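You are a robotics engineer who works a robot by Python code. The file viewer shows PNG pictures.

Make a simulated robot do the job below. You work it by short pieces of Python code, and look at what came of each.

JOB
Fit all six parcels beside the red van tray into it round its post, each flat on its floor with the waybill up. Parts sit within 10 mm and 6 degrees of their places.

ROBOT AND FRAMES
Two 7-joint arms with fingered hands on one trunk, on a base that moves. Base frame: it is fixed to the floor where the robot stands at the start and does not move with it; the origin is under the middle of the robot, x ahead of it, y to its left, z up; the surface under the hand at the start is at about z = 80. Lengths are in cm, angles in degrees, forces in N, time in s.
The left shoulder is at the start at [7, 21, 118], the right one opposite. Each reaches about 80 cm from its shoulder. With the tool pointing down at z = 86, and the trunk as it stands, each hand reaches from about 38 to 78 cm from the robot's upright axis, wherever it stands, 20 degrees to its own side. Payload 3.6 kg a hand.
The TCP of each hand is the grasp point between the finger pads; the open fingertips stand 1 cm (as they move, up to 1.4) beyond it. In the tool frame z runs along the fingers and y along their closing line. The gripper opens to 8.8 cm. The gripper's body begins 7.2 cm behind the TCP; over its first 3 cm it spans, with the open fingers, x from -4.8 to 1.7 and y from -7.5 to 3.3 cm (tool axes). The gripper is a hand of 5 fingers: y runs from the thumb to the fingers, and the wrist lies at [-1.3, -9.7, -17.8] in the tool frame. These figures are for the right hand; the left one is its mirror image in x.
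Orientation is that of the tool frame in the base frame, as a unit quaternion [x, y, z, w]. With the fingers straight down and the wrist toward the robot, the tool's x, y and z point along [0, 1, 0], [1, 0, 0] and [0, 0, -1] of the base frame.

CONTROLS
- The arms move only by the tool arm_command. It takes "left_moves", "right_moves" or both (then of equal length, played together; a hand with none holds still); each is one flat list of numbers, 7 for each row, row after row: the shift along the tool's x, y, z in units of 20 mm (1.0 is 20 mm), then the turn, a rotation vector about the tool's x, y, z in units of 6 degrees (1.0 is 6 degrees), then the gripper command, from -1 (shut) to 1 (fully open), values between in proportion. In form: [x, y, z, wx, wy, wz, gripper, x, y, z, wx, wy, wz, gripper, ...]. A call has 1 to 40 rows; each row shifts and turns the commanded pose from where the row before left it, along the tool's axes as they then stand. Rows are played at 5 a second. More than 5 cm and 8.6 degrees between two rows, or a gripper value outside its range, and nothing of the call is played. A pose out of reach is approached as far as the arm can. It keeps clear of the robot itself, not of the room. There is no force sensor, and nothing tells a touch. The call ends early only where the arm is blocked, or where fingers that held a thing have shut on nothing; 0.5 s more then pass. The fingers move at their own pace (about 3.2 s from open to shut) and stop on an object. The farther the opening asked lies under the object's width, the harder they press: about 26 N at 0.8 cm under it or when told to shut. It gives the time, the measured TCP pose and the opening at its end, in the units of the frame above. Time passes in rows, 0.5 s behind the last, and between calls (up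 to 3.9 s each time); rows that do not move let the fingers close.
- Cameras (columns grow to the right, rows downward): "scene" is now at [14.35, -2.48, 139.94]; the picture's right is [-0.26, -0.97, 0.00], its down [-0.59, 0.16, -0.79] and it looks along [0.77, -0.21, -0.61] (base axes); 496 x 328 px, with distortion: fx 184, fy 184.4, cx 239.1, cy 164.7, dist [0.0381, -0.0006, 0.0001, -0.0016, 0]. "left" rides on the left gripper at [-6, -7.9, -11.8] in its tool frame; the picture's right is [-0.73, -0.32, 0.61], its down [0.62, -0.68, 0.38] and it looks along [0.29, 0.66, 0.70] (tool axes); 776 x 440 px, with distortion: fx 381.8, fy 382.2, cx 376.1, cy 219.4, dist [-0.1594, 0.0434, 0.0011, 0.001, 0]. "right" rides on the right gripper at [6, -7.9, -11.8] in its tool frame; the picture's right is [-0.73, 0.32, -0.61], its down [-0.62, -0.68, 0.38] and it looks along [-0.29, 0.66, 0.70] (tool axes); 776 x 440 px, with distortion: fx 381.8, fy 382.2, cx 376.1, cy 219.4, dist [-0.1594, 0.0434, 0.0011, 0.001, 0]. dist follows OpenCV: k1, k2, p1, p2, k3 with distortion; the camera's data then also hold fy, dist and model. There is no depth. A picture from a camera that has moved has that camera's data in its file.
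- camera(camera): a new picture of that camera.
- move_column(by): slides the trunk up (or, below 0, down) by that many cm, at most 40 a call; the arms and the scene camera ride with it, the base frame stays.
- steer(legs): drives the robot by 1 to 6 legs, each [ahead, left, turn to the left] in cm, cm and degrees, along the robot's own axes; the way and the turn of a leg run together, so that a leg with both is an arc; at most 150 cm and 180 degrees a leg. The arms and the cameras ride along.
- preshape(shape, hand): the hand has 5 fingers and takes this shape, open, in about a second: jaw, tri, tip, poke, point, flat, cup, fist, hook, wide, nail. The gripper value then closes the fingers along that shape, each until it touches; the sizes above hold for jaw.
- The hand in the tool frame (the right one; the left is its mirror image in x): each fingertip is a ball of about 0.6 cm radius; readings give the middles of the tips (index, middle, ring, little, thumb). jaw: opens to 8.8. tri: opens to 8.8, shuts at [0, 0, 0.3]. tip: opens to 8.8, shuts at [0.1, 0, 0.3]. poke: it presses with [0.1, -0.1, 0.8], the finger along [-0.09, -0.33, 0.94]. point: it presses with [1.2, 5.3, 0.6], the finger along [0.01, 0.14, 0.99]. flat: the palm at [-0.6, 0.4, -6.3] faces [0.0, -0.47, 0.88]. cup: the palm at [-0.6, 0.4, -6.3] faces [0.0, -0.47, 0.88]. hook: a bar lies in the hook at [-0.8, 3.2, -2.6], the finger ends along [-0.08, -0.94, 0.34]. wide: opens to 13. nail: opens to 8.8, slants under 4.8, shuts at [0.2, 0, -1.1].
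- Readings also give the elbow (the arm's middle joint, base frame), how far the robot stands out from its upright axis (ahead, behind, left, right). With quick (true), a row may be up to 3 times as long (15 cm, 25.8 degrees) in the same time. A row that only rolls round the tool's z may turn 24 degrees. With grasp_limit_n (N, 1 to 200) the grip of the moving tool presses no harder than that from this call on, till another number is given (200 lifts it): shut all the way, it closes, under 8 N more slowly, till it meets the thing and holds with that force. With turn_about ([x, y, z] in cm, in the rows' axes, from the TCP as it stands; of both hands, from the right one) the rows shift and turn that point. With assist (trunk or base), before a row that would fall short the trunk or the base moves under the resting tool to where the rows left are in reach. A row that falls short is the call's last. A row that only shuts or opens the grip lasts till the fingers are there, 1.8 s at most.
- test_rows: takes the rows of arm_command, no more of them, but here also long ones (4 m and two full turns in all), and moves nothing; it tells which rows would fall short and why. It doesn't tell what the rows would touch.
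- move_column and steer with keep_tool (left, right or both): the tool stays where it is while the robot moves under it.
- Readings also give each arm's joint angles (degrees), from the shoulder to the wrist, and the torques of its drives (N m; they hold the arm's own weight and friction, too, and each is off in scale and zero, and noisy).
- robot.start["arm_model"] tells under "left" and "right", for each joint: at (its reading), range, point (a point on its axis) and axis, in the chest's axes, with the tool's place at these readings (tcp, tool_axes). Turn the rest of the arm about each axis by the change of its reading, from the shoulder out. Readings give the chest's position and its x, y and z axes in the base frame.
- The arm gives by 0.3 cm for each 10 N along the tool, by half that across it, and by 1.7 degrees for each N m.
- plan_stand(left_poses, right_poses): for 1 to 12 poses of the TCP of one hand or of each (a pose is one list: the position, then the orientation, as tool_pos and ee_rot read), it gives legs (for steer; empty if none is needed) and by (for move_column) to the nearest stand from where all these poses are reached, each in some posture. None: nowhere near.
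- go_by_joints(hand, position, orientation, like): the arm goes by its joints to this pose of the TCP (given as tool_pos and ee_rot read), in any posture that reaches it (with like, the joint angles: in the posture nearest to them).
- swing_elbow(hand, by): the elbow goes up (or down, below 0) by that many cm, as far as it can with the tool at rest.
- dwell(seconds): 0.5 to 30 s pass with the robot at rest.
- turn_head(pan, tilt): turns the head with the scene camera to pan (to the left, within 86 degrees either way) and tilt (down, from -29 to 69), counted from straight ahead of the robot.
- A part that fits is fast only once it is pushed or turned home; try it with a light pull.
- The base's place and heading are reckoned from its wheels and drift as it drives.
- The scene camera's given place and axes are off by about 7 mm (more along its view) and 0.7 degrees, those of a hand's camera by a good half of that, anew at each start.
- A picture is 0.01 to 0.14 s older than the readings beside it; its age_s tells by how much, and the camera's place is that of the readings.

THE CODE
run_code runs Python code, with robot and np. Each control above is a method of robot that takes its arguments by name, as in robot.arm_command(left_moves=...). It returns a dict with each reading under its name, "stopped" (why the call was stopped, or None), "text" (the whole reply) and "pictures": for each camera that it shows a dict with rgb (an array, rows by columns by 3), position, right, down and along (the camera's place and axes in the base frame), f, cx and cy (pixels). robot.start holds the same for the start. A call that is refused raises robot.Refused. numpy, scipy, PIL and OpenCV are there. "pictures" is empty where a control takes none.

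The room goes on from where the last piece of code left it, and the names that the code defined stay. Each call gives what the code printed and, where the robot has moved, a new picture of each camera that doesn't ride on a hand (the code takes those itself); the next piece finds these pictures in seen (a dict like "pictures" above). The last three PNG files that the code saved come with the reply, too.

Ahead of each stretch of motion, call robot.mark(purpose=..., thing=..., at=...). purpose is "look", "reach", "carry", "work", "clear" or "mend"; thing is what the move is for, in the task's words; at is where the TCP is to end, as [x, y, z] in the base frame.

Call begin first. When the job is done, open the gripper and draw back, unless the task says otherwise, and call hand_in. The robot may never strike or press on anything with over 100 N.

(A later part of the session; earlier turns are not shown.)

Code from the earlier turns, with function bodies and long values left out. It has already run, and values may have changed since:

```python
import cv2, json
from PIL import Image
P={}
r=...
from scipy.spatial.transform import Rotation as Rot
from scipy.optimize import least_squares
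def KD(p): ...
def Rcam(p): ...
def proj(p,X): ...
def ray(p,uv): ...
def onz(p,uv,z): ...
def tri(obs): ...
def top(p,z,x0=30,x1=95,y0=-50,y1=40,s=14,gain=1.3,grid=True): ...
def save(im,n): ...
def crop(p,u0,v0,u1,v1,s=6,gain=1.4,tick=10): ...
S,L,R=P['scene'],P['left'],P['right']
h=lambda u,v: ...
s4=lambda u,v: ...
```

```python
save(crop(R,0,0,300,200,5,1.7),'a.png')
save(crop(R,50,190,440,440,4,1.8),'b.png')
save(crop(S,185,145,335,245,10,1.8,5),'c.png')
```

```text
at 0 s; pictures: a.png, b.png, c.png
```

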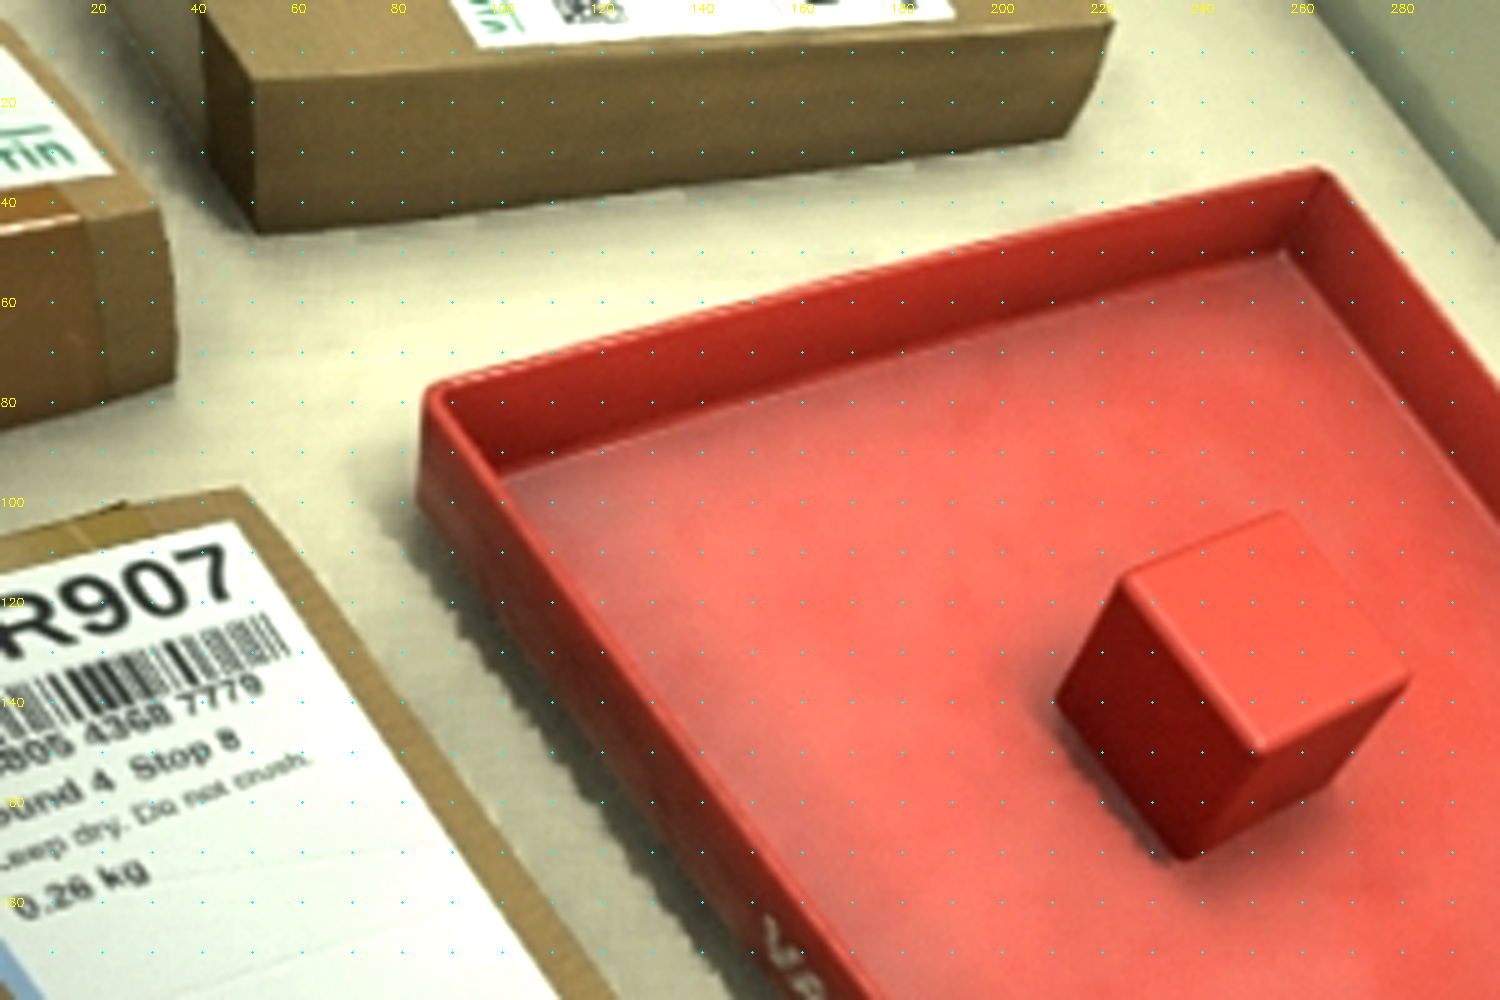

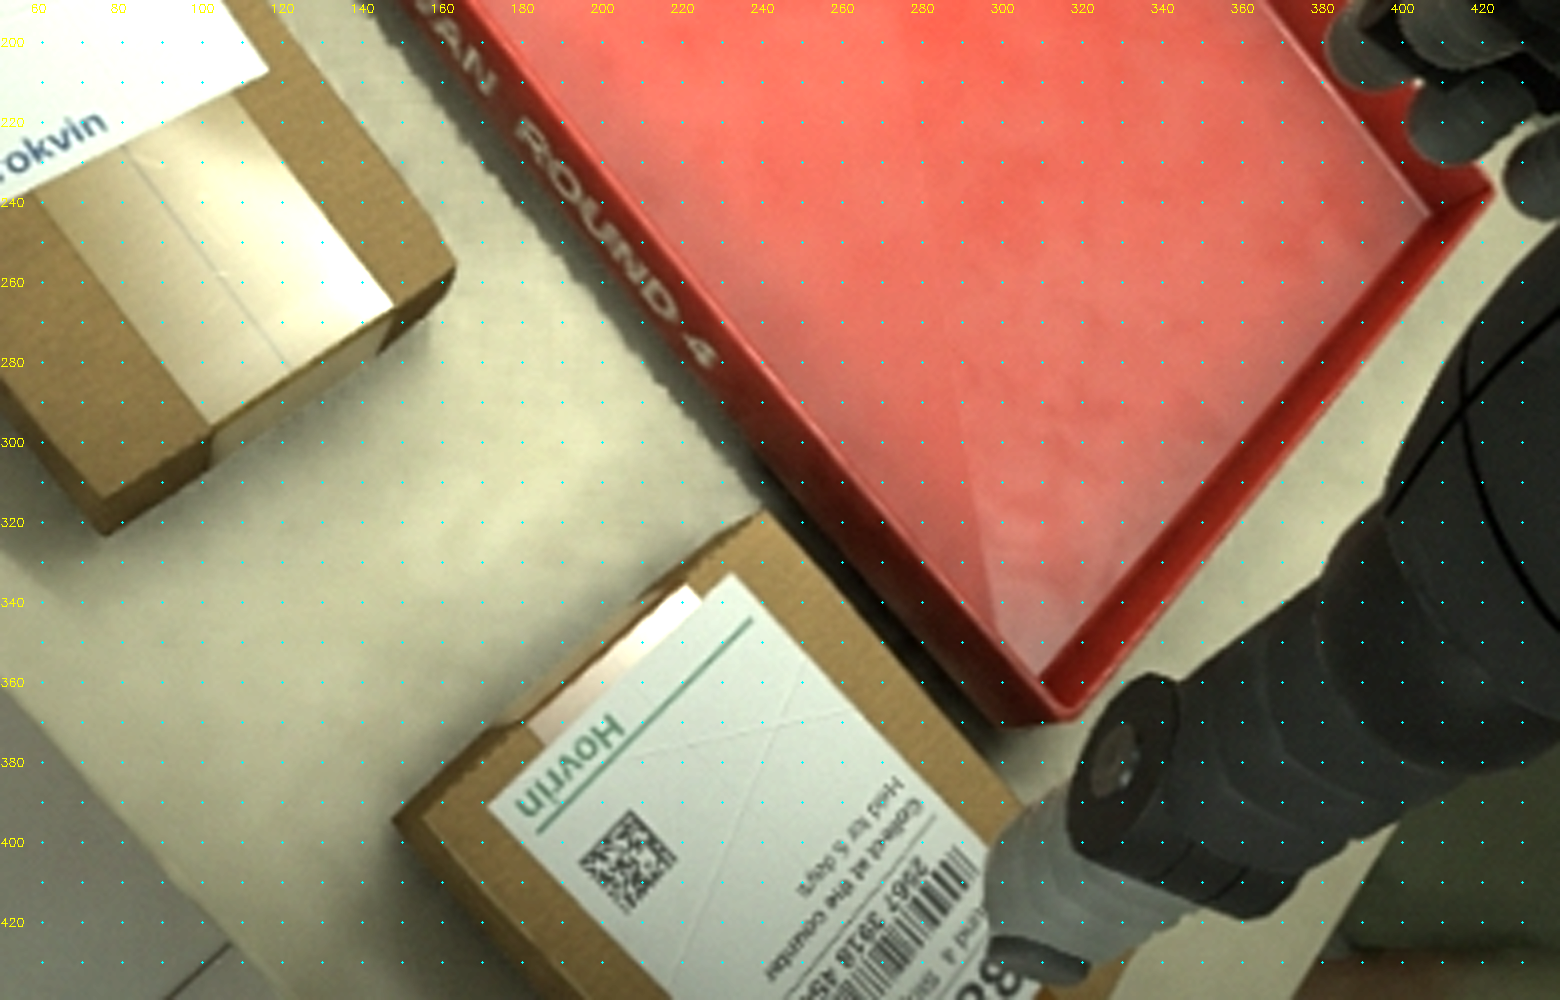

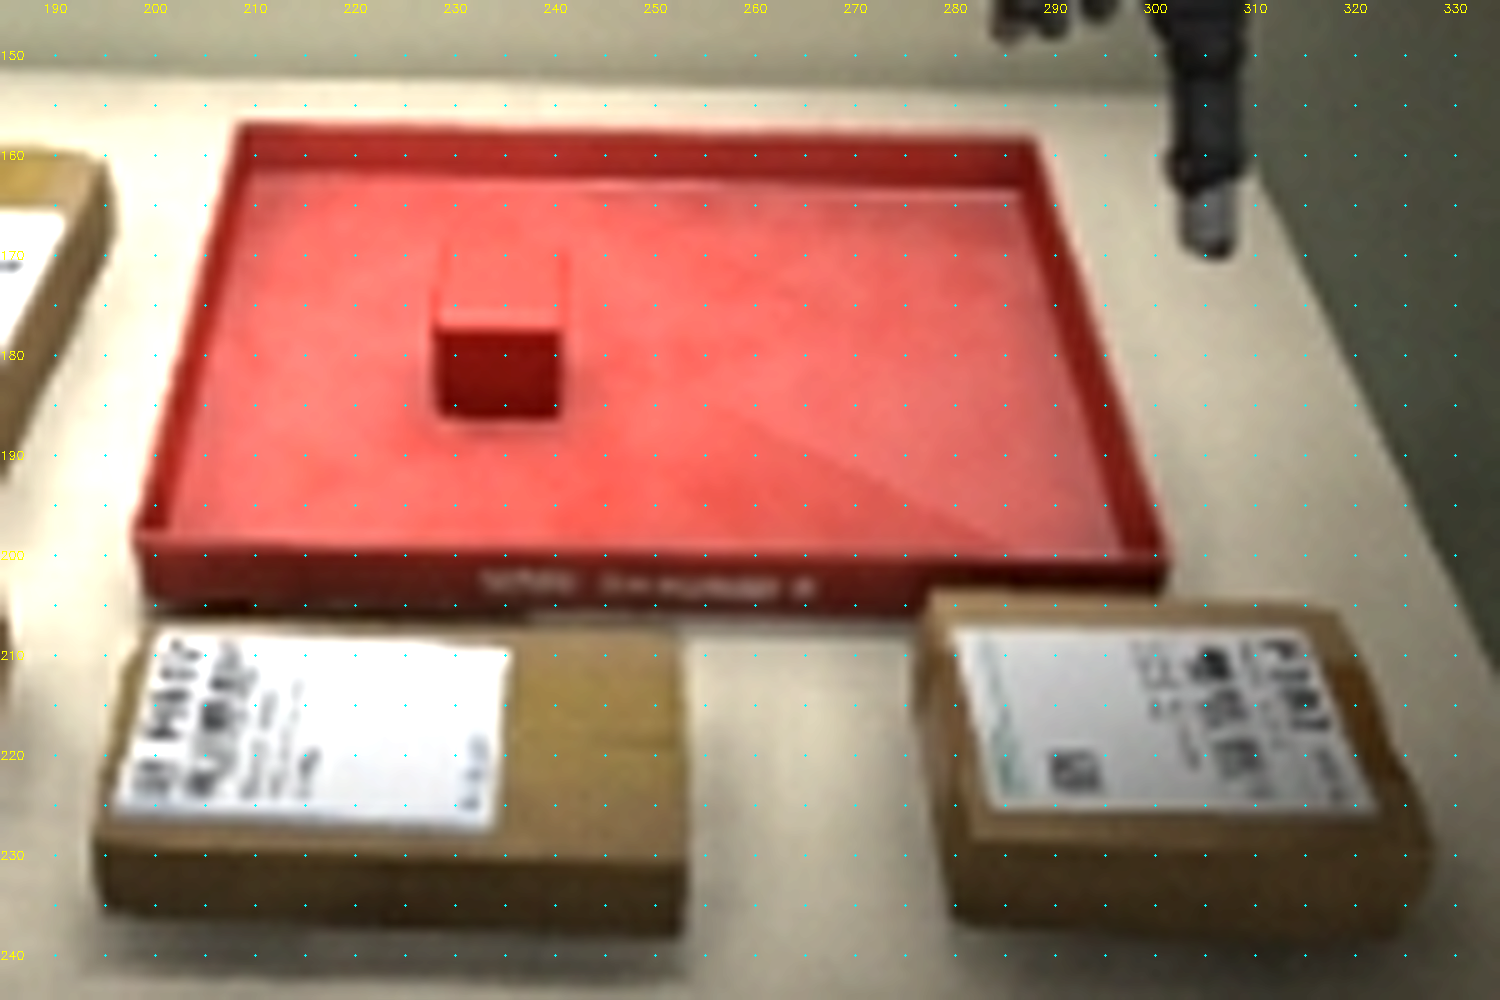

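```python
def cp(u0,v0,s): return lambda X,Y:np.array([u0+X/s-.5,v0+Y/s-.5])
PICS={'S0':(S,'scene'),'L0':(L,'left'),'R0':(R,'right')}
OBS=[]
def add(pic,f,obj,**kw):
    for k,v in kw.items(): OBS.append((pic,obj,k,f(*v)))
f=cp(270,20,5)
add('L0',f,'L',tfr=(546,314),tnr=(557,511),bnr=(657,600),bfr=(641,410),lfr=(470,360),lnr=(473,541),lfl=(162,547))
add('L0',f,'E',tfl=(698,243),tfr=(959,91),tnl=(804,944),tnr=(1175,792),bnl=(908,1024),bnr=(1254,912),lfl=(722,361),lfr=(984,213),lnl=(787,751),lnr=(1100,604))
f=cp(300,110,3)
add('L0',f,'N',tfr=(245,271),tnr=(231,543),bnr=(297,572),bfr=(308,314),lnr=(181,487))
add('L0',f,'U',tfl=(352,446),tfr=(751,241),tnl=(411,681),tnr=(882,487),bnr=(908,540),lfl=(359,449),lfr=(729,259),lnl=(419,669),lnr=(844,488))
add('L0',f,'R',tfl=(986,212),tnl=(1160,517),bnl=(1152,558),lfl=(1023,210),lnl=(1163,467))
add('L0',f,'T',tnl=(868,122),bnl=(890,181))
add('L0',h,'T',tfl=(986,5))
add('L0',h,'post',bnl=(1305,89),bfl=(1252,38),bnr=(1416,33))
f=cp(0,0,5)
add('R0',f,'E',tnr=(252,79),tfr=(1114,22),bnr=(257,234),bfr=(1064,137),lnr=(479,47),lfr=(955,18))
add('R0',f,'U',tfr=(160,206),bfr=(177,380),lfr=(114,174))
add('R0',f,'R',tfl=(243,488),lfl=(234,521))
add('R0',f,'T',tnl=(422,386),tfl=(1327,163),bnl=(417,500),ifl=(1283,251))
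add('R0',f,'post',tnl=(1120,576),tfl=(1282,508),tfr=(1412,679),tnr=(1262,755),bnl=(1054,702),bnr=(1183,864),bfr=(1328,790))
f=cp(50,190,4)
add('R0',f,'R',tfr=(456,265),tnr=(101,500),bnr=(105,538),lfr=(269,71))
add('R0',h,'R',lnr=(75,495))
add('R0',f,'P',tfl=(761,511),tnl=(420,817),bnl=(391,822),lfl=(731,573),lnl=(487,805))
add('R0',f,'T',tnr=(1073,722),tfr=(1497,190),ifr=(1431,215),bnr=(1010,729))
f=cp(80,140,11)
add('S0',f,'L',tfr=(988,188),tnr=(915,298),bnr=(938,381),bfr=(1014,268),lfr=(926,185),lnr=(853,287),lfl=(648,156),tfl=(600,151))
add('S0',f,'E',tfl=(1092,211),tfr=(1270,226),tnl=(861,590),tnr=(1088,605),lfl=(1052,279),lfr=(1227,291),lnl=(926,495),lnr=(1120,507))
add('S0',f,'N',tnl=(128,645),tfr=(745,497),bfr=(780,578),bnr=(580,803),bnl=(185,724),lnl=(199,594),lfl=(352,453),lfr=(665,505))
add('S0',f,'U',tnl=(625,897),tnr=(1095,880),tfr=(1142,673),bnl=(675,995),bnr=(1120,978),lfl=(725,688),lfr=(1117,680),lnl=(638,888),lnr=(1066,870))
f=cp(185,145,10)
add('S0',f,'T',tnl=(132,540),tfl=(238,122),tfr=(1037,138),tnr=(1171,565),bnl=(146,603),ifl=(250,173),ifr=(1020,190))
add('S0',f,'post',tnl=(433,326),tnr=(563,329),bnl=(436,418),bnr=(562,420))
add('S0',f,'R',tnl=(93,840),tnr=(688,862),tfr=(680,632),bnl=(103,912),bnr=(684,937),lfl=(157,631),lfr=(511,650),lnl=(113,813),lnr=(493,830))
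add('S0',f,'P',tfl=(930,592),tfr=(1338,607),tnl=(972,838),tnr=(1432,845),bnl=(953,920),bnr=(1405,938),lfl=(950,627),lfr=(1303,629),lnl=(993,808),lnr=(1378,813))
INIT={'L':[93,20,-20,8,18,5.5],'E':[81,7,-20,23,8,5],'N':[76,28,-28,11,15,5],'U':[62,13,-12,8,14,6],'R':[54,-8,-16,10,19,4],'P':[48,-34,-14,10,15,5],'T':[74,-23,-15,28,41,4],'post':[75,-16,-15,5,5,6]}
def corr(p,c):
    q=dict(p); Rm=Rcam(p)
    u,_,vt=np.linalg.svd(Rm); Rm=u@vt
    q['position']=p['position']+c[:3]@Rm
    R2=Rot.from_rotvec(np.radians(c[3:])).as_matrix().T@Rm
    q['right'],q['down'],q['along']=R2
    return q
def rz(a):
    a=np.radians(a);return np.array([[np.cos(a),-np.sin(a)],[np.sin(a),np.cos(a)]])
V0={'z0':[80.],'fl':[0.4],'wall':[0.4]}
for k,v in INIT.items():
    V0[k]=v
    if len(k)==1 and k!='T': V0['lab'+k]=[0,0,0]+([12,7.5] if k=='E' else [7.5,12])
for c in ['scene','left','right']: V0['c'+c]=[0.]*6
def pack(V): return np.concatenate([np.array(V[k],float) for k in V])
def unpack(x,V):
    o={};i=0
    for k in V: o[k]=x[i:i+len(V[k])];i+=len(V[k])
    return o
def point(V,obj,k):
    b=V[obj]; s=np.array([1 if k[1]=='f' else -1,1 if k[2]=='l' else -1]); z0=V['z0'][0]
    loc=s*b[3:5]/2; z=z0+b[5]
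    if k[0]=='b': z=z0+(V['fl'][0] if obj=='post' else 0)
    if k[0]=='i': z=z0+V['fl'][0]; loc=s*(b[3:5]/2-V['wall'][0])
    if k[0]=='l': l=V['lab'+obj]; loc=l[:2]+rz(l[2])@(s*l[3:5]/2)
    return np.r_[b[:2]+rz(b[2])@loc,z]
def res(x):
    V=unpack(x,V0); cams={n:corr(p,V['c'+c]) for n,(p,c) in PICS.items()}
    r=[]
    for pic,obj,k,uv in OBS:
        sg=(0.4 if pic[0]=='S' else 0.6) if k[0]=='l' else (0.7 if pic[0]=='S' else 1.5)
        r+=list((proj(cams[pic],point(V,obj,k))-uv)/sg)
    r+=list(V['cscene']/[.4,.4,.7,.4,.4,.4])+list(V['cleft']/[.25,.25,.4,.25,.25,.25])+list(V['cright']/[.25,.25,.4,.25,.25,.25])
    r+=[(V['z0'][0]-80)/1,(V['post'][2]-V['T'][2])/.2,(V['wall'][0]-.4)/.2,(V['fl'][0]-.4)/.2]
    return np.array(r)
sol=least_squares(res,pack(V0),loss='soft_l1')
V=unpack(sol.x,V0)
np.set_printoptions(precision=2,suppress=True,linewidth=150)
for k in V: print(k,V[k])
cams={n:corr(p,V['c'+c]) for n,(p,c) in PICS.items()}
for pic,obj,k,uv in OBS:
    e=proj(cams[pic],point(V,obj,k))-uv
    if np.abs(e).max()>(1 if pic[0]=='S' else 2): print(pic,obj,k,e)
print('post in tray',rz(-V['T'][2])@(V['post'][:2]-V['T'][:2]))
```

```text
z0 [80.41]
fl [0.32]
wall [0.37]
L [ 96.38  22.   -22.01   8.01  18.67   4.79]
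labL [ 0.33  0.24 -0.6   7.48 13.33]
E [ 81.33   7.6  -20.69  23.06   8.22   4.93]
labE [-0.06  0.09  0.13 13.    7.59]
N [ 77.09  29.79 -28.14  11.17  15.94   4.39]
labN [ 0.63  1.14  0.73  7.54 13.11]
U [ 62.29  13.31 -12.54   8.21  14.06   5.4 ]
labU [ 0.03  0.27  0.21  7.59 12.95]
R [ 54.21  -8.19 -16.31   9.23  20.19   4.4 ]
labR [ 0.16  2.95 -1.06  7.63 12.95]
P [ 47.93 -34.67 -15.56  10.28  15.32   5.16]
labP [-0.1   0.46  1.17  7.58 12.98]
T [ 74.53 -23.33 -15.46  28.41  41.39   3.7 ]
post [ 75.3  -16.8  -15.47   5.44   5.6    5.9 ]
cscene [-0.03 -0.2  -0.17 -0.54 -0.06 -0.93]
cleft [-0.    0.02  0.04 -0.05  0.37 -0.04]
cright [-0.04  0.06  0.11 -0.12  0.02  0.  ]
L0 E bnr [ 0.52 -2.5 ]
S0 P bnr [-1.04 -0.17]
post in tray [-1.    6.49]
at 0 s; pictures: none, as the robot has not moved
```

```python
import itertools
# table edge
Tyaw=V['T'][2]
def toT0(X): return (np.asarray(X)[...,:2])@rz(Tyaw)
e=onz(cams['S0'],[s4(202,546),s4(700,547),s4(1408,566),s4(527,165),s4(1230,176)],80.4); print('table',toT0(e))
print('legs',toT0(onz(cams['S0'],[[294,311],[140,308],[298,283]],0)))
for k in 'LENURPT': print(k,toT0(V[k][:2]),V[k][2]-Tyaw)
# packing search (corner points from subset sums)
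D={'L':(8.1,18.1),'E':(8.2,23.1),'N':(11.1,15.9),'U':(8.2,14.1),'R':(9.2,20.2),'P':(10.2,15.2)}
W,H=40.65,27.67; post=(11.05,10.1,16.6,15.55)
sols=set()
def rec(pl,rem):
    if not rem:
        sols.add(tuple(sorted((k,round((r[0]+r[2])/2/4),round((r[1]+r[3])/2/4),r[2]-r[0]>r[3]-r[1]) for k,r in pl.items() if k!='p'))); return
    xs={0}|{r[2] for r in pl.values()}; ys={0}|{r[3] for r in pl.values()}
    for k in rem:
        for a,b in (D[k],D[k][::-1]):
            for x in xs:
                for y in ys:
                    r=(x,y,x+a,y+b)
                    if r[2]>W or r[3]>H: continue
                    if any(r[0]<q[2]-1e-6 and q[0]<r[2]-1e-6 and r[1]<q[3]-1e-6 and q[1]<r[3]-1e-6 for q in pl.values()): continue
                    n=dict(pl);n[k]=r; key=frozenset(n.items())
                    if key in seenp: continue
                    seenp.add(key); rec(n,rem-{k})
seenp=set(); rec({'p':post},set(D))
for s_ in sols: print(s_)
AM=robot.start['arm_model']
def fk(side,q):
    m=AM[side]; Rm=np.eye(3); t=np.zeros(3); pts=[];axs=[]
    for i in range(7):
        a=np.array(m['axis'][i]);a/=np.linalg.norm(a);p=np.array(m['point'][i])
        pts.append(Rm@p+t);axs.append(Rm@a)
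        Ri=cv2.Rodrigues(a*np.radians(q[i]-m['at'][i]))[0]
        t=t+Rm@(p-Ri@p); Rm=Rm@Ri
    return Rm@np.array(m['tcp'])+t, Rm@np.array(m['tool_axes']).T, np.array(pts),np.array(axs)
def Rdown(yaw,tilt=0):
    return Rot.from_euler('z',yaw,degrees=True).as_matrix()@np.array([[0,1,0],[1,0,0],[0,0,-1.]])@Rot.from_euler('x',tilt,degrees=True).as_matrix()
def pose7(p,Rm): return [float(x) for x in list(p)+list(Rot.from_matrix(Rm).as_quat())]
def trayxy(u,v,V_=None):
    V_=V_ or V; T=V_['T']; w=V_['wall'][0]
    return T[:2]+rz(T[2])@np.array([v-(T[3]/2-w),(T[4]/2-w)-u])
PL={'N':(8.5,21.6,0),'E':(28.6,23.05,0),'L':(36.05,9.5,-90),'P':(5.6,8.05,90),'R':(21.4,5.1,0),'U':(24.3,14.3,0)}
PK={'N':0,'E':-90,'L':0,'P':0,'R':0,'U':0}
poses={}
for k in PL:
    poses[k]=[(np.r_[V[k][:2],84.5],V[k][2]+PK[k]),(np.r_[trayxy(*PL[k][:2]),85],Tyaw+PL[k][2])]
def ps(ks): return [pose7(p,Rdown(y)) for k in ks for p,y in poses[k]]
for l,r in [('NEL',''),('NELU','PR'),('U','PR'),('N','')]:
    kw={}
    if l: kw['left_poses']=ps(l)
    if r: kw['right_poses']=ps(r)
    print(l,r,robot.plan_stand(**kw)['text'])
```

```text
table [[ 46.18  62.23]
 [ 46.13  22.65]
 [ 46.07 -35.73]
 [101.33  63.05]
 [102.19 -36.76]]
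legs [[ 50.47 -33.19]
 [ 50.68  60.32]
 [ 65.42 -39.28]]
L [87.03 46.89] -6.5481018126986985
E [76.37 29.  ] -5.22965853698428
N [66.36 49.26] -12.681378985013383
U [56.49 29.43] 2.921404565438218
R [54.43  6.56] -0.8466619766217125
P [ 55.44 -20.64] -0.10412450726802724
T [78.05 -2.62] 0.0
(('E', 5, 1, True), ('L', 9, 2, False), ('N', 2, 5, True), ('P', 6, 3, True), ('R', 7, 6, True), ('U', 1, 2, False))
(('E', 7, 6, True), ('L', 9, 2, False), ('N', 2, 5, True), ('P', 6, 4, True), ('R', 5, 1, True), ('U', 1, 2, False))
(('E', 5, 1, True), ('L', 9, 2, False), ('N', 2, 5, True), ('P', 6, 3, True), ('R', 6, 6, True), ('U', 1, 2, False))
(('E', 7, 6, True), ('L', 9, 2, False), ('N', 2, 5, True), ('P', 1, 2, False), ('R', 5, 1, True), ('U', 6, 3, True))
NEL  legs: [[30.0, -7.5, 0.0], [0.0, 0.0, -30.0]]
by: 0.0
NELU PR legs: [[45.0, 0.0, 0.0], [0.0, 0.0, -30.0]]
by: 10.0
U PR legs: [[37.5, 0.0, 0.0], [0.0, 0.0, -30.0]]
by: 10.0
N  legs: [[30.0, -7.5, 0.0]]
by: 0.0
at 0 s; pictures: scene
```

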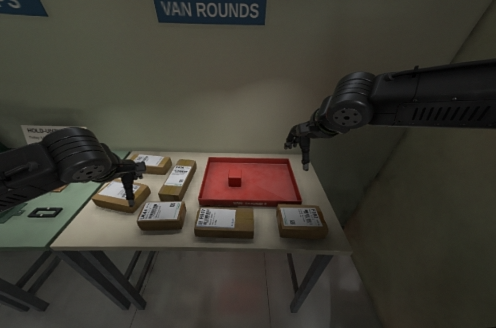

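```python
def nrm(v): return v/np.linalg.norm(v,axis=-1,keepdims=True)
def rots(a,ang): return Rot.from_rotvec(np.asarray(ang)[:,None]*a).as_matrix()
def pk1(a,u,v):
    u=u-(u@a)[...,None]*a; v=v-(v@a)[...,None]*a
    return np.arctan2(np.cross(u,v)@a,(u*v).sum(-1))
def dec3(a1,a2,a3,Rm,sg):
    v=Rm@a3; c=a1@a2
    al=(c*(a2@a3)-v@a1)/(c*c-1); be=(c*(v@a1)-a2@a3)/(c*c-1); n=np.cross(a1,a2)
    g=np.sqrt(np.maximum((1-al**2-be**2-2*al*be*c)/(n@n),0))
    z=al[:,None]*a1+be[:,None]*a2+sg*g[:,None]*n
    t2=pk1(a2,a3[None],z); t1=pk1(a1,z,v)
    R3=np.transpose(rots(a1,t1)@rots(a2,t2),(0,2,1))@Rm
    w=nrm(np.cross(a3,a2)); t3=pk1(a3,w[None],R3@w)
    return np.stack([t1,t2,t3],1)
def ikall(side,p,Rt,n=72):
    m=AM[side]; A=nrm(np.array(m['axis']));Pt=np.array(m['point']);at=np.array(m['at']);rg=np.array(m['range'])
    Sh,El,Wr=Pt[1],Pt[3],Pt[5]; R0=np.array(m['tool_axes']).T
    Rg=Rt@R0.T; W=p+Rg@(Wr-m['tcp']); d=np.linalg.norm(W-Sh)
    u=Wr-El;v=Sh-El;a=A[3]; up=u-(u@a)*a;vp=v-(v@a)*a
    cs=(up@up+vp@vp-(d*d-((u-v)@a)**2))/(2*np.linalg.norm(up)*np.linalg.norm(vp))
    if abs(cs)>1: return None
    t0=pk1(a,u,v); cand=[(t0+s*np.arccos(cs)+np.pi)%(2*np.pi)-np.pi for s in(1,-1)]
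    cand=[t for t in cand if rg[3,0]<at[3]+np.degrees(t)<rg[3,1]]
    if not cand: return None
    t4=max(cand);R4=rots(a,[t4])[0];W1=El+R4@u
    f_=nrm(W1-Sh);g_=nrm(W-Sh);Ra=rots(nrm(np.cross(f_,g_)),[np.arccos(np.clip(f_@g_,-1,1))])[0]
    Rs=rots(g_,np.linspace(0,2*np.pi,n,endpoint=False))@Ra
    Rw=np.transpose(Rs@R4,(0,2,1))@Rg; el=Sh+Rs@(El-Sh)
    Q=[];Ee=[]
    qs=[dec3(*A[:3],Rs,s) for s in(1,-1)];qw=[dec3(*A[4:],Rw,s) for s in(1,-1)]
    for q1 in qs:
        for q2 in qw:
            Q.append(at+np.degrees(np.c_[q1,np.full(n,t4),q2]));Ee.append(el)
    Q=np.concatenate(Q);Ee=np.concatenate(Ee); mid=rg.mean(1);Q=(Q-mid+180)%360-180+mid
    mg=np.minimum(Q-rg[:,0],rg[:,1]-Q); mg[:,3]=np.minimum(mg[:,3],Q[:,3]-20)
    return Q,mg.min(1),Ee
def best(side,p,Rt,neg=True):
    r=ikall(side,p,Rt,48)
    if r is None: return -99,None,None
    Q,m,E=r
    if neg: m=np.where(Q[:,5]<0,m,-98)
    i=np.argmax(m); return m[i],Q[i],E[i]
posesT={k:[(np.r_[toT0(p),p[2]],y-Tyaw) for p,y in v] for k,v in poses.items()}
def evalstand(d,l,hd,cz,items,lift=8):
    out=[]
    for side,k in items:
        for p,y in posesT[k]:
            q=np.r_[rz(-hd)@(p[:2]-[d,l]),p[2]-cz]
            out.append(min(best(side,q+[0,0,dz],Rdown(y-hd))[0] for dz in(0,lift)))
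    return np.array(out)
import time;t=time.time()
items=[('left','N'),('left','E'),('left','L'),('right','P'),('right','R'),('left','U'),('left','R')]
print(evalstand(20,0,0,118,items),time.time()-t)
RES=[]
for d in (14,18,22,26):
  for l in (-5,0,5,10,15):
    for hd in (-25,-15,0,15):
      for cz in (112,118,124):
        RES.append(((d,l,hd,cz),evalstand(d,l,hd,cz,items)))
for d in (14,18,22,26):
    for sl in (slice(0,12),slice(0,6),slice(6,12)):
        for st,o in sorted([r for r in RES if r[0][0]==d],key=lambda r:-r[1][sl].min())[:2]: print(sl,st,np.round(o))
```

```text
[ 48.53  29.99  10.35 -99.   -99.    10.01 -99.    27.09   7.24  17.89 -99.    22.45 -99.    17.16] 0.022832155227661133
slice(0, 12, None) (14, -5, -25, 112) [ 29.  23.  -2.  23. -99.  35.  23. -99.  -3.   5.   4.  19. -99.  12.]
slice(0, 12, None) (14, -5, -25, 118) [ 31.  27.   1.  27. -99.  36.  23. -99.  -3.   4.   6.  21. -99.  11.]
slice(0, 6, None) (14, 5, -25, 112) [ 26.  22.  10.  19.  29.  32.  24. -99.   9.  21. -99.  20. -99.  14.]
slice(0, 6, None) (14, 5, -25, 118) [ 30.  26.  12.   6.  20.  28.  26. -99.   9.  20. -99.  20. -99.  15.]
slice(6, 12, None) (14, 5, 0, 118) [ 37.   6. -99. -99. -99. -99.   6.  21.  12.  22.   7.   5.  12.  19.]
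slice(6, 12, None) (14, 5, 0, 112) [ 33.  19.  -3. -99. -99. -99.   4.  25.  15.  21.   5.  10.  13.  20.]
slice(0, 12, None) (18, -5, -25, 112) [ 21.  22.   4.  20.   9.  34.  15. -99.  -4.  10. -99.  15. -99.  10.]
slice(0, 12, None) (18, -5, -25, 118) [ 26.  25.   8.  24. -99.  39.  17. -99.  -4.  10.   1.  18. -99.  10.]
slice(0, 6, None) (18, 5, -25, 124) [ 24.  26.  20.  19.  28.  35.  21. -99.   8.  23. -99.  19. -99.  12.]
slice(0, 6, None) (18, 10, -25, 112) [ 23.  21.  19.  20.  44.  35.  18. -99.  14.  29. -99.  16. -99.  13.]
slice(6, 12, None) (18, 5, 0, 124) [ 47.  23.   9. -99. -99. -99.   4.  29.   7.  20.   5.  10.   8.  18.]
slice(6, 12, None) (18, 0, 0, 124) [ 49.  30. -99. -99. -99. -99.   2.  19.   8.  20.   7.  22.   7.  19.]
slice(0, 12, None) (22, -5, -25, 112) [ 15.  24.   7.  17.  31.  37.   6. -99.  -7.  11. -99.  12. -99.   5.]
slice(0, 12, None) (22, -5, -25, 118) [ 23.  22.  12.  20.  23.  41.   9. -99.  -7.  11. -99.  14. -99.   7.]
slice(0, 6, None) (22, 5, -25, 124) [ 22.  23.  21.  24.  44.  44.  13. -99.   6.  24. -99.  17. -99.   8.]
slice(0, 6, None) (22, 10, -25, 124) [ 25.  21.  26.  20.  53.  33.  16.  -7.   9.  28. -99.  16.  -2.  11.]
slice(6, 12, None) (22, -5, -25, 112) [ 15.  24.   7.  17.  31.  37.   6. -99.  -7.  11. -99.  12. -99.   5.]
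slice(6, 12, None) (22, -5, -25, 118) [ 23.  22.  12.  20.  23.  41.   9. -99.  -7.  11. -99.  14. -99.   7.]
slice(0, 12, None) (26, -5, -25, 112) [ 14.  22.  10.  15.  39.  35. -99. -15.  -8.  11. -99.   9. -99. -99.]
slice(0, 12, None) (26, -5, -25, 118) [ 22.  26.  14.  16.  35.  36.   1. -99.  -8.  11. -99.  10. -99.   0.]
slice(0, 6, None) (26, 0, -15, 124) [ 29.  23.  22.  23.  41.  41. -99.   8.  -2.  17. -99.  16. -99.   7.]
slice(0, 6, None) (26, 5, -15, 124) [ 30.  22.  24.  22.  49.  31. -99.  18.   3.  19. -99.  16. -99.  10.]
slice(6, 12, None) (26, -5, -25, 112) [ 14.  22.  10.  15.  39.  35. -99. -15.  -8.  11. -99.   9. -99. -99.]
slice(6, 12, None) (26, -5, -25, 118) [ 22.  26.  14.  16.  35.  36.   1. -99.  -8.  11. -99.  10. -99.   0.]
at 0 s; pictures: none, as the robot has not moved
```

```python
def toolRT(r,side): return np.array(r[side+'_tool_pos']),Rot.from_quat(r[side+'_ee_rot']).as_matrix()
def tipsW(r,side):
    p,Rm=toolRT(r,side); return p+np.array(r[side+'_fingertips'])@Rm.T
def drawtips(p,r,side,box,s=5,gain=2.5):
    im=crop(p,*box,s,gain)
    for t in tipsW(r,side):
        d=nrm(t-p['position']);a=nrm(np.cross(d,[0,0,1]));b=np.cross(d,a)
        th=np.linspace(0,2*np.pi,24)
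        uv=proj(p,t+.6*(np.cos(th)[:,None]*a+np.sin(th)[:,None]*b))
        for q in uv: cv2.circle(im,tuple(((q-box[:2]+.5)*s).astype(int)),1,(255,0,255),-1)
    return im
save(drawtips(L,robot.start,'left',(260,140,480,440),4),'a.png')
save(drawtips(R,robot.start,'right',(275,140,495,440),4),'b.png')
print('right wall',toT0(onz(cams['S0'],[[355,262],[383,326]],0)))
for st in [(18,7,-22,118),(20,7,-20,118),(20,8,-18,118),(20,8,-22,118),(21,8,-15,118),(20,8,-22,122),(12,0,0,118),(12,2,5,118),(10,0,0,118),(10,2,-5,118)]: print(st,np.round(evalstand(*st,items)))
```

```text
right wall [[ 80.54 -84.37]
 [ 45.77 -82.84]]
(18, 7, -22, 118) [ 29.  23.  18.  17.  41.  34.  15. -99.  10.  28. -99.  18. -99.  12.]
(20, 7, -20, 118) [ 28.  23.  17.  23.  41.  33.  10.   2.  10.  26. -99.  17. -99.  12.]
(20, 8, -18, 118) [ 28.  25.  21.  11.  41.  27.   9.   9.  10.  25. -99.  18. -99.  14.]
(20, 8, -22, 118) [ 26.  22.  17.  23.  42.  34.  12.  -1.  11.  27. -99.  17. -99.  12.]
(21, 8, -15, 118) [ 27.  24.  21.   7.  41.  22.   4.  17.  10.  23. -99.  19. -99.  15.]
(20, 8, -22, 122) [ 28.  23.  23.  15.  45.  32.  15. -99.  10.  27. -99.  18. -99.  11.]
(12, 0, 0, 118) [ 40. -99. -99. -99. -99. -99.   9. -99.  14.  23.  14.  14.  13.  24.]
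(12, 2, 5, 118) [ 41. -99. -99. -99. -99. -99.   5.  13.  12.  20.  16. -99.  14.  20.]
(10, 0, 0, 118) [ 40. -99. -99. -99. -99. -99.  13. -99.  14.  23.  18. -99.  13.  25.]
(10, 2, -5, 118) [ 41. -99. -99. -99. -99. -99.  17. -99.  17.  26.  13.   8.  12.  23.]
at 0 s; pictures: a.png, b.png
```

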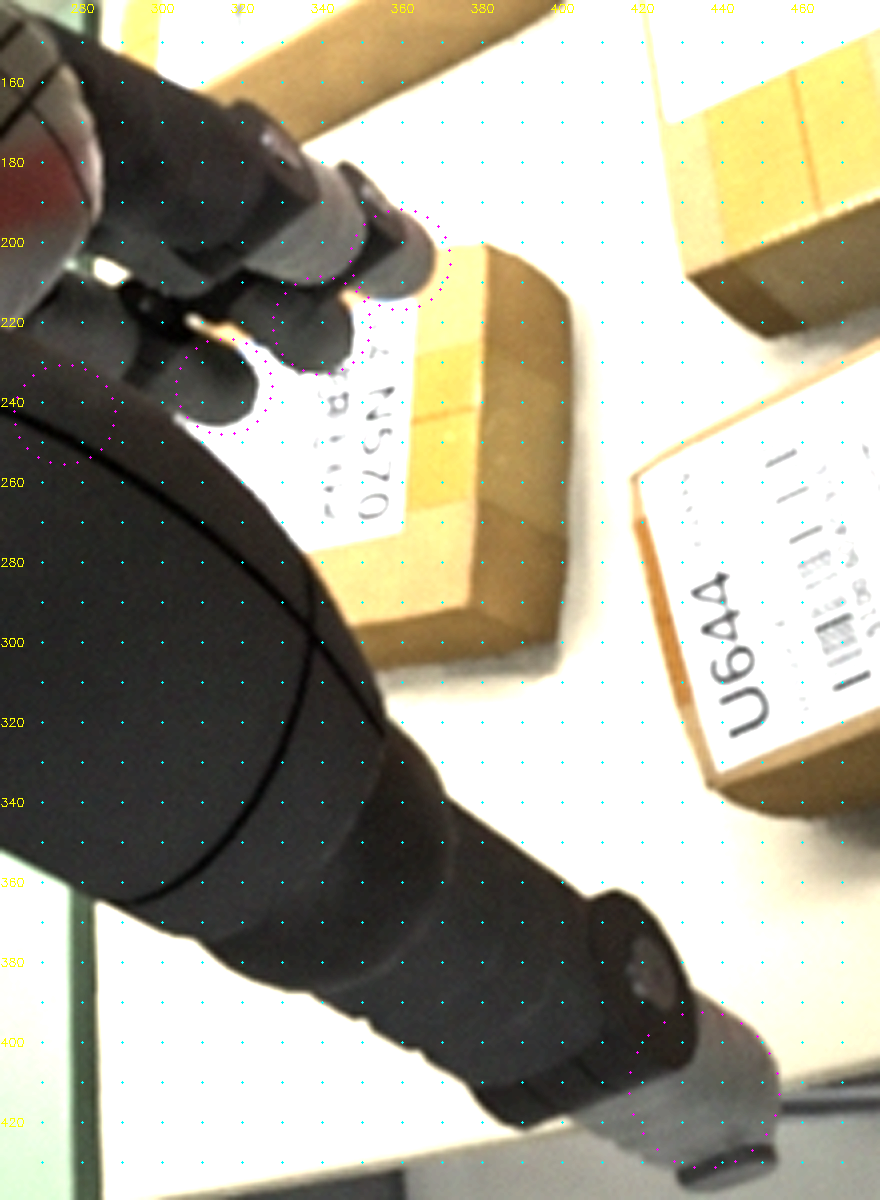

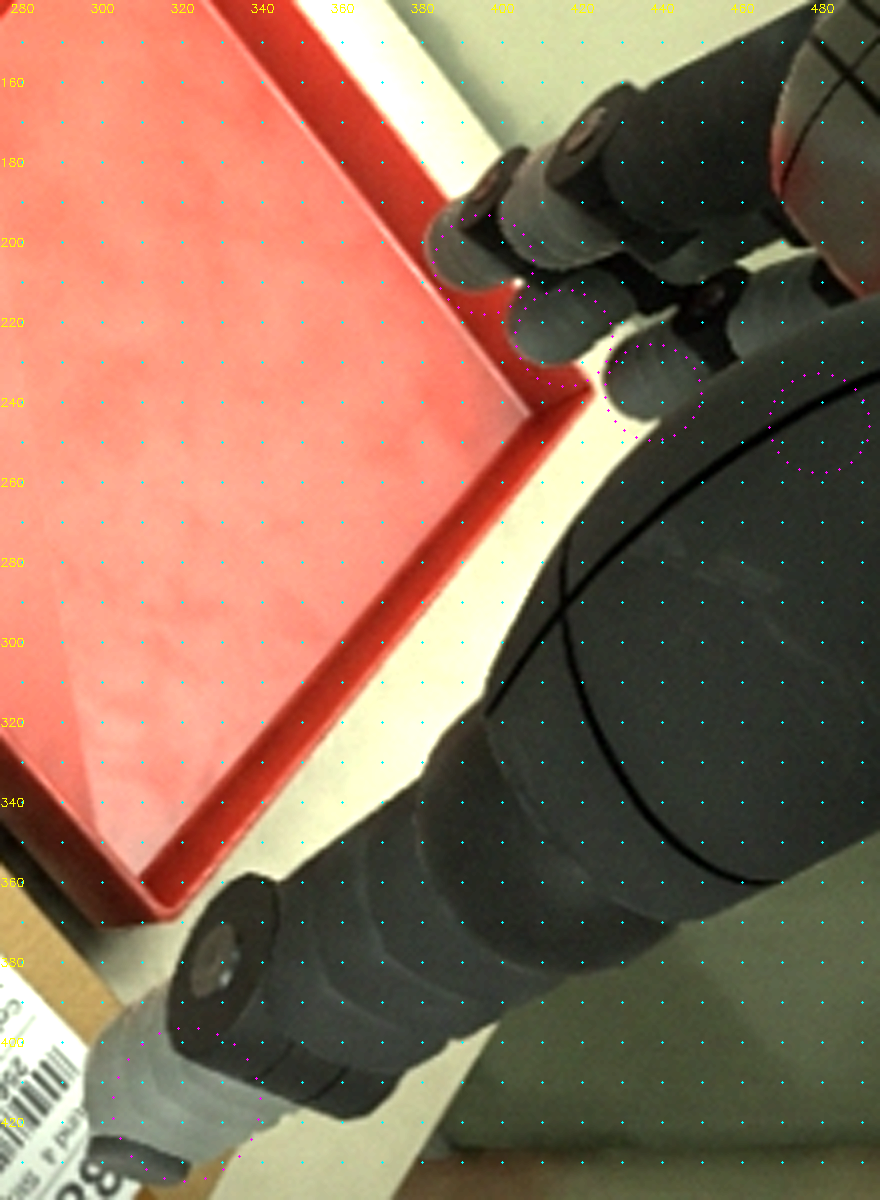

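```python
robot.mark(purpose="look",thing="room in front of the base, and the parcels",at=robot.start['left_tool_pos'])
r=robot.turn_head(pan=22,tilt=60); cur=r
print(r['text'])
S1=robot.camera(camera='scene')['pictures']['scene']
print(S1['position'])
save(crop(S1,0,0,496,328,3,1.8,20),'a.png')
```

```text
t: 1.4
left_tool_pos: [54.85, 14.9, 104.63]
left_ee_rot: [0.707, 0.707, 0.0, -0.001]
left_width: 8.8
left_shape: jaw
left_fingertips: [[-0.49, 4.89, 0.26], [0.86, 4.98, 0.29], [2.32, 5.03, 0.01], [3.59, 4.86, -1.55], [-0.05, -4.98, -0.02]]
left_joint angles: [91.5, 46.4, -83.6, 111.5, 60.1, -81.0, 66.2]
left_joint torques: [11.54, -1.52, 5.15, -0.3, -0.43, 0.18, 0.23]
left_elbow: [30.13, 40.91, 118.8]
right_tool_pos: [49.67, -27.83, 111.84]
right_ee_rot: [0.707, 0.707, -0.001, 0.0]
right_width: 8.78
right_shape: jaw
right_fingertips: [[0.51, 4.89, 0.18], [-0.97, 5.02, 0.33], [-2.25, 4.99, -0.02], [-3.6, 4.81, -1.62], [-0.04, -5.03, 0.08]]
right_joint angles: [-19.1, 126.4, 25.4, 118.5, 91.8, -49.6, 52.9]
right_joint torques: [8.34, 7.03, 5.1, -2.11, -0.18, 0.19, 0.05]
right_elbow: [15.86, -44.79, 135.19]
trunk travel left (down, up): [-71.6, 22.4]
robot x, y, heading: [0.24, 0.1, 0.0]
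stands out: [61.3, 26.7, 47.7, 52.9]
chest position: [0.33, -0.21, 117.96]
chest axes: [[1.0, 0.0, -0.0026], [0.0, 1.0, 0.0003], [0.0026, -0.0003, 1.0]]
head pan, tilt: [21.9, 60.0]
[ 11.92   2.59 136.68]
at 1 s; pictures: scene, a.png
```

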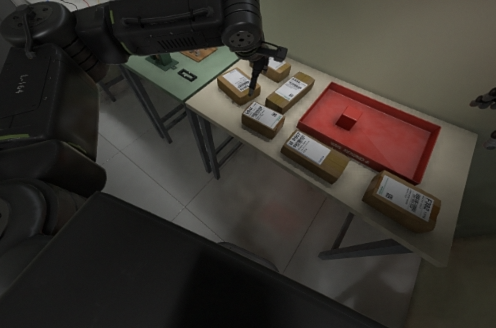

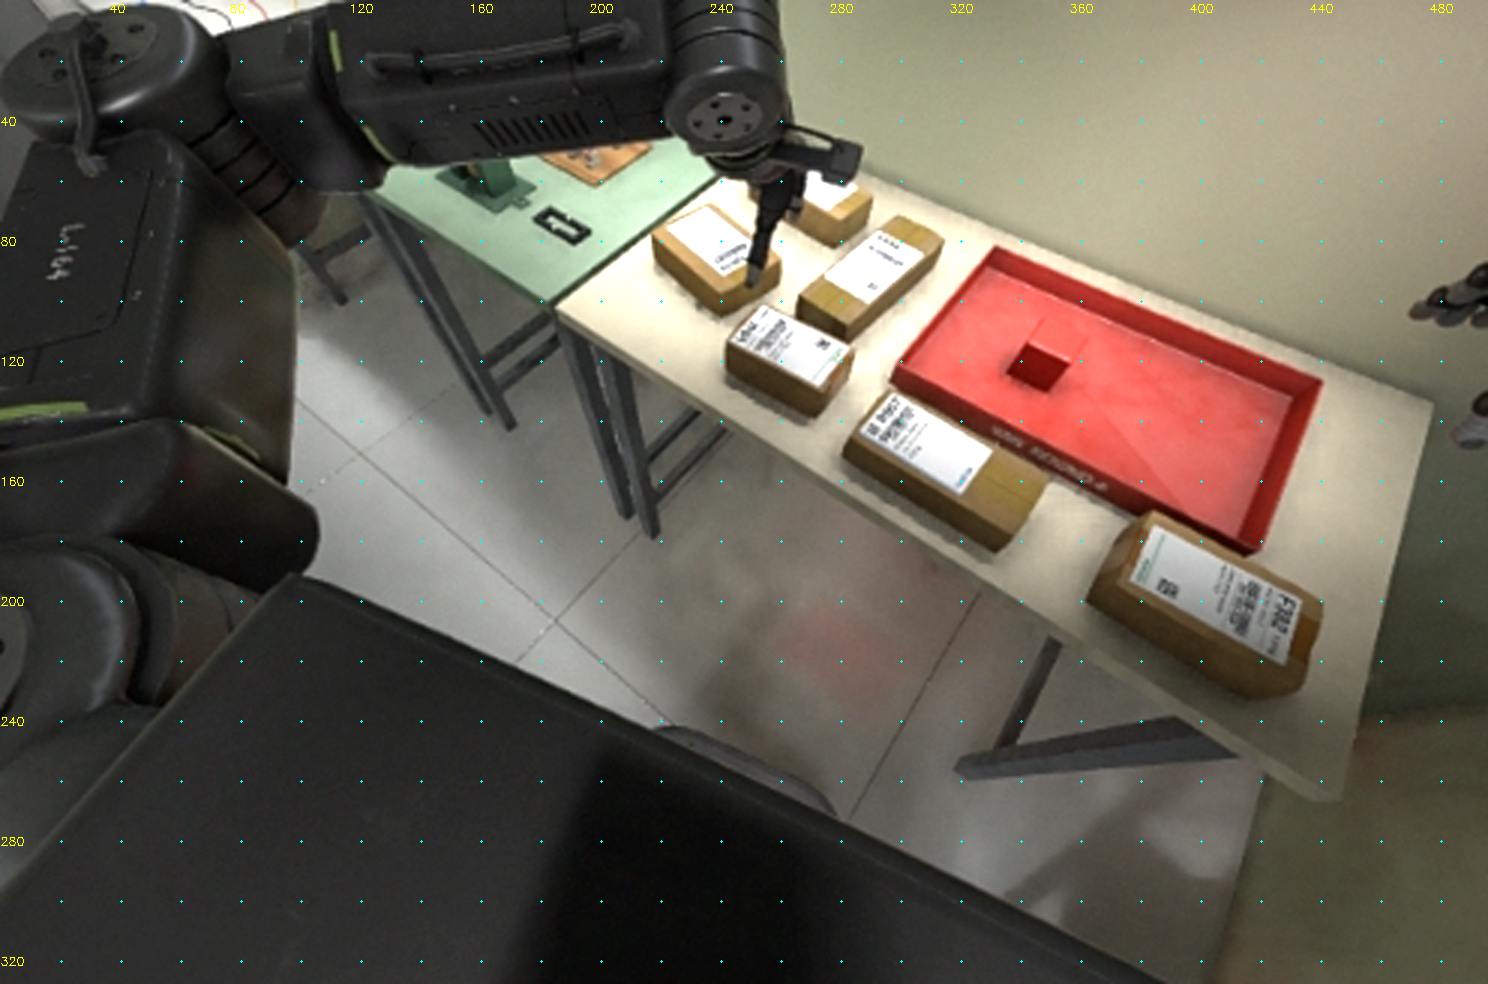

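```python
print([onz(S1,[[255,253]],z) for z in (20,50,80)])
def leg_to(r,xy,hd):
    x,y,h0=r['robot x, y, heading']; th=np.radians(hd-h0); d=rz(-h0)@(np.array(xy)-[x,y])
    M=np.array([[np.sin(th),-(1-np.cos(th))],[1-np.cos(th),np.sin(th)]])/th if abs(th)>1e-4 else np.eye(2)
    a=np.linalg.solve(M,d); return [float(a[0]),float(a[1]),float(hd-h0)]
st1=rz(Tyaw)@[20,8]; hd1=Tyaw-21
leg=leg_to(cur,st1,hd1); print(leg)
robot.mark(purpose="reach",thing="parcel N570",at=[float(v) for v in poses['N'][0][0]])
cur=robot.steer(legs=[leg]); print(cur['text'])
cur=robot.preshape(shape='wide',hand='left'); print(cur['left_fingertips'],cur['left_width'])
def snap(c): return robot.camera(camera=c)['pictures'][c]
S2,L2,R2=snap('scene'),snap('left'),snap('right'); r2=cur
save(crop(S2,0,0,496,328,3,1.5,20),'a.png')
save(crop(L2,0,0,776,440,2,1.2,20),'b.png')
save(crop(R2,0,0,776,440,2,1.6,20),'c.png')
```

```text
[array([[23.72, -2.31, 20.  ]]), array([[20.68, -1.05, 50.  ]]), array([[17.65,  0.21, 80.  ]])]
[19.724446726201418, 8.937188469347957, -36.45981599935402]
t: 4.9
left_tool_pos: [60.77, 9.28, 104.47]
left_ee_rot: [0.752, 0.659, 0.0, -0.001]
left_width: 8.8
left_shape: jaw
left_fingertips: [[-0.49, 4.89, 0.26], [0.86, 4.98, 0.29], [2.32, 5.03, 0.01], [3.59, 4.86, -1.55], [-0.05, -4.98, -0.02]]
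left_joint angles: [91.5, 46.4, -83.6, 111.6, 60.0, -81.0, 66.2]
left_joint torques: [11.68, -1.44, 5.1, -0.38, -0.39, 0.16, 0.23]
left_elbow: [39.97, 38.72, 118.96]
right_tool_pos: [50.12, -32.4, 111.76]
right_ee_rot: [0.752, 0.659, -0.001, 0.0]
right_width: 8.78
right_shape: jaw
right_fingertips: [[0.51, 4.89, 0.18], [-0.97, 5.02, 0.33], [-2.25, 4.99, -0.02], [-3.6, 4.81, -1.62], [-0.04, -5.03, 0.08]]
right_joint angles: [-19.1, 126.4, 25.4, 118.5, 91.8, -49.6, 52.9]
right_joint torques: [8.29, 6.95, 5.13, -2.16, -0.16, 0.19, 0.05]
right_elbow: [14.01, -45.18, 135.36]
trunk travel left (down, up): [-71.6, 22.4]
robot x, y, heading: [4.35, 1.72, -7.5]
stands out: [61.2, 26.7, 47.7, 52.9]
chest position: [4.73, 1.51, 117.95]
chest axes: [[0.9914, -0.131, -0.0026], [0.131, 0.9914, 0.0003], [0.0025, -0.0007, 1.0]]
head pan, tilt: [21.9, 60.0]
stopped in leg 1: the robot was blocked (the scanner: something stands in an arm's way); the commanded pose is now the measured one
[[-0.55, 6.89, -1.03], [0.83, 7.03, -1.04], [2.36, 6.86, -1.27], [3.81, 6.28, -2.81], [0.02, -7.01, -1.26]] 12.75
at 6 s; pictures: scene, a.png, b.png, c.png
```

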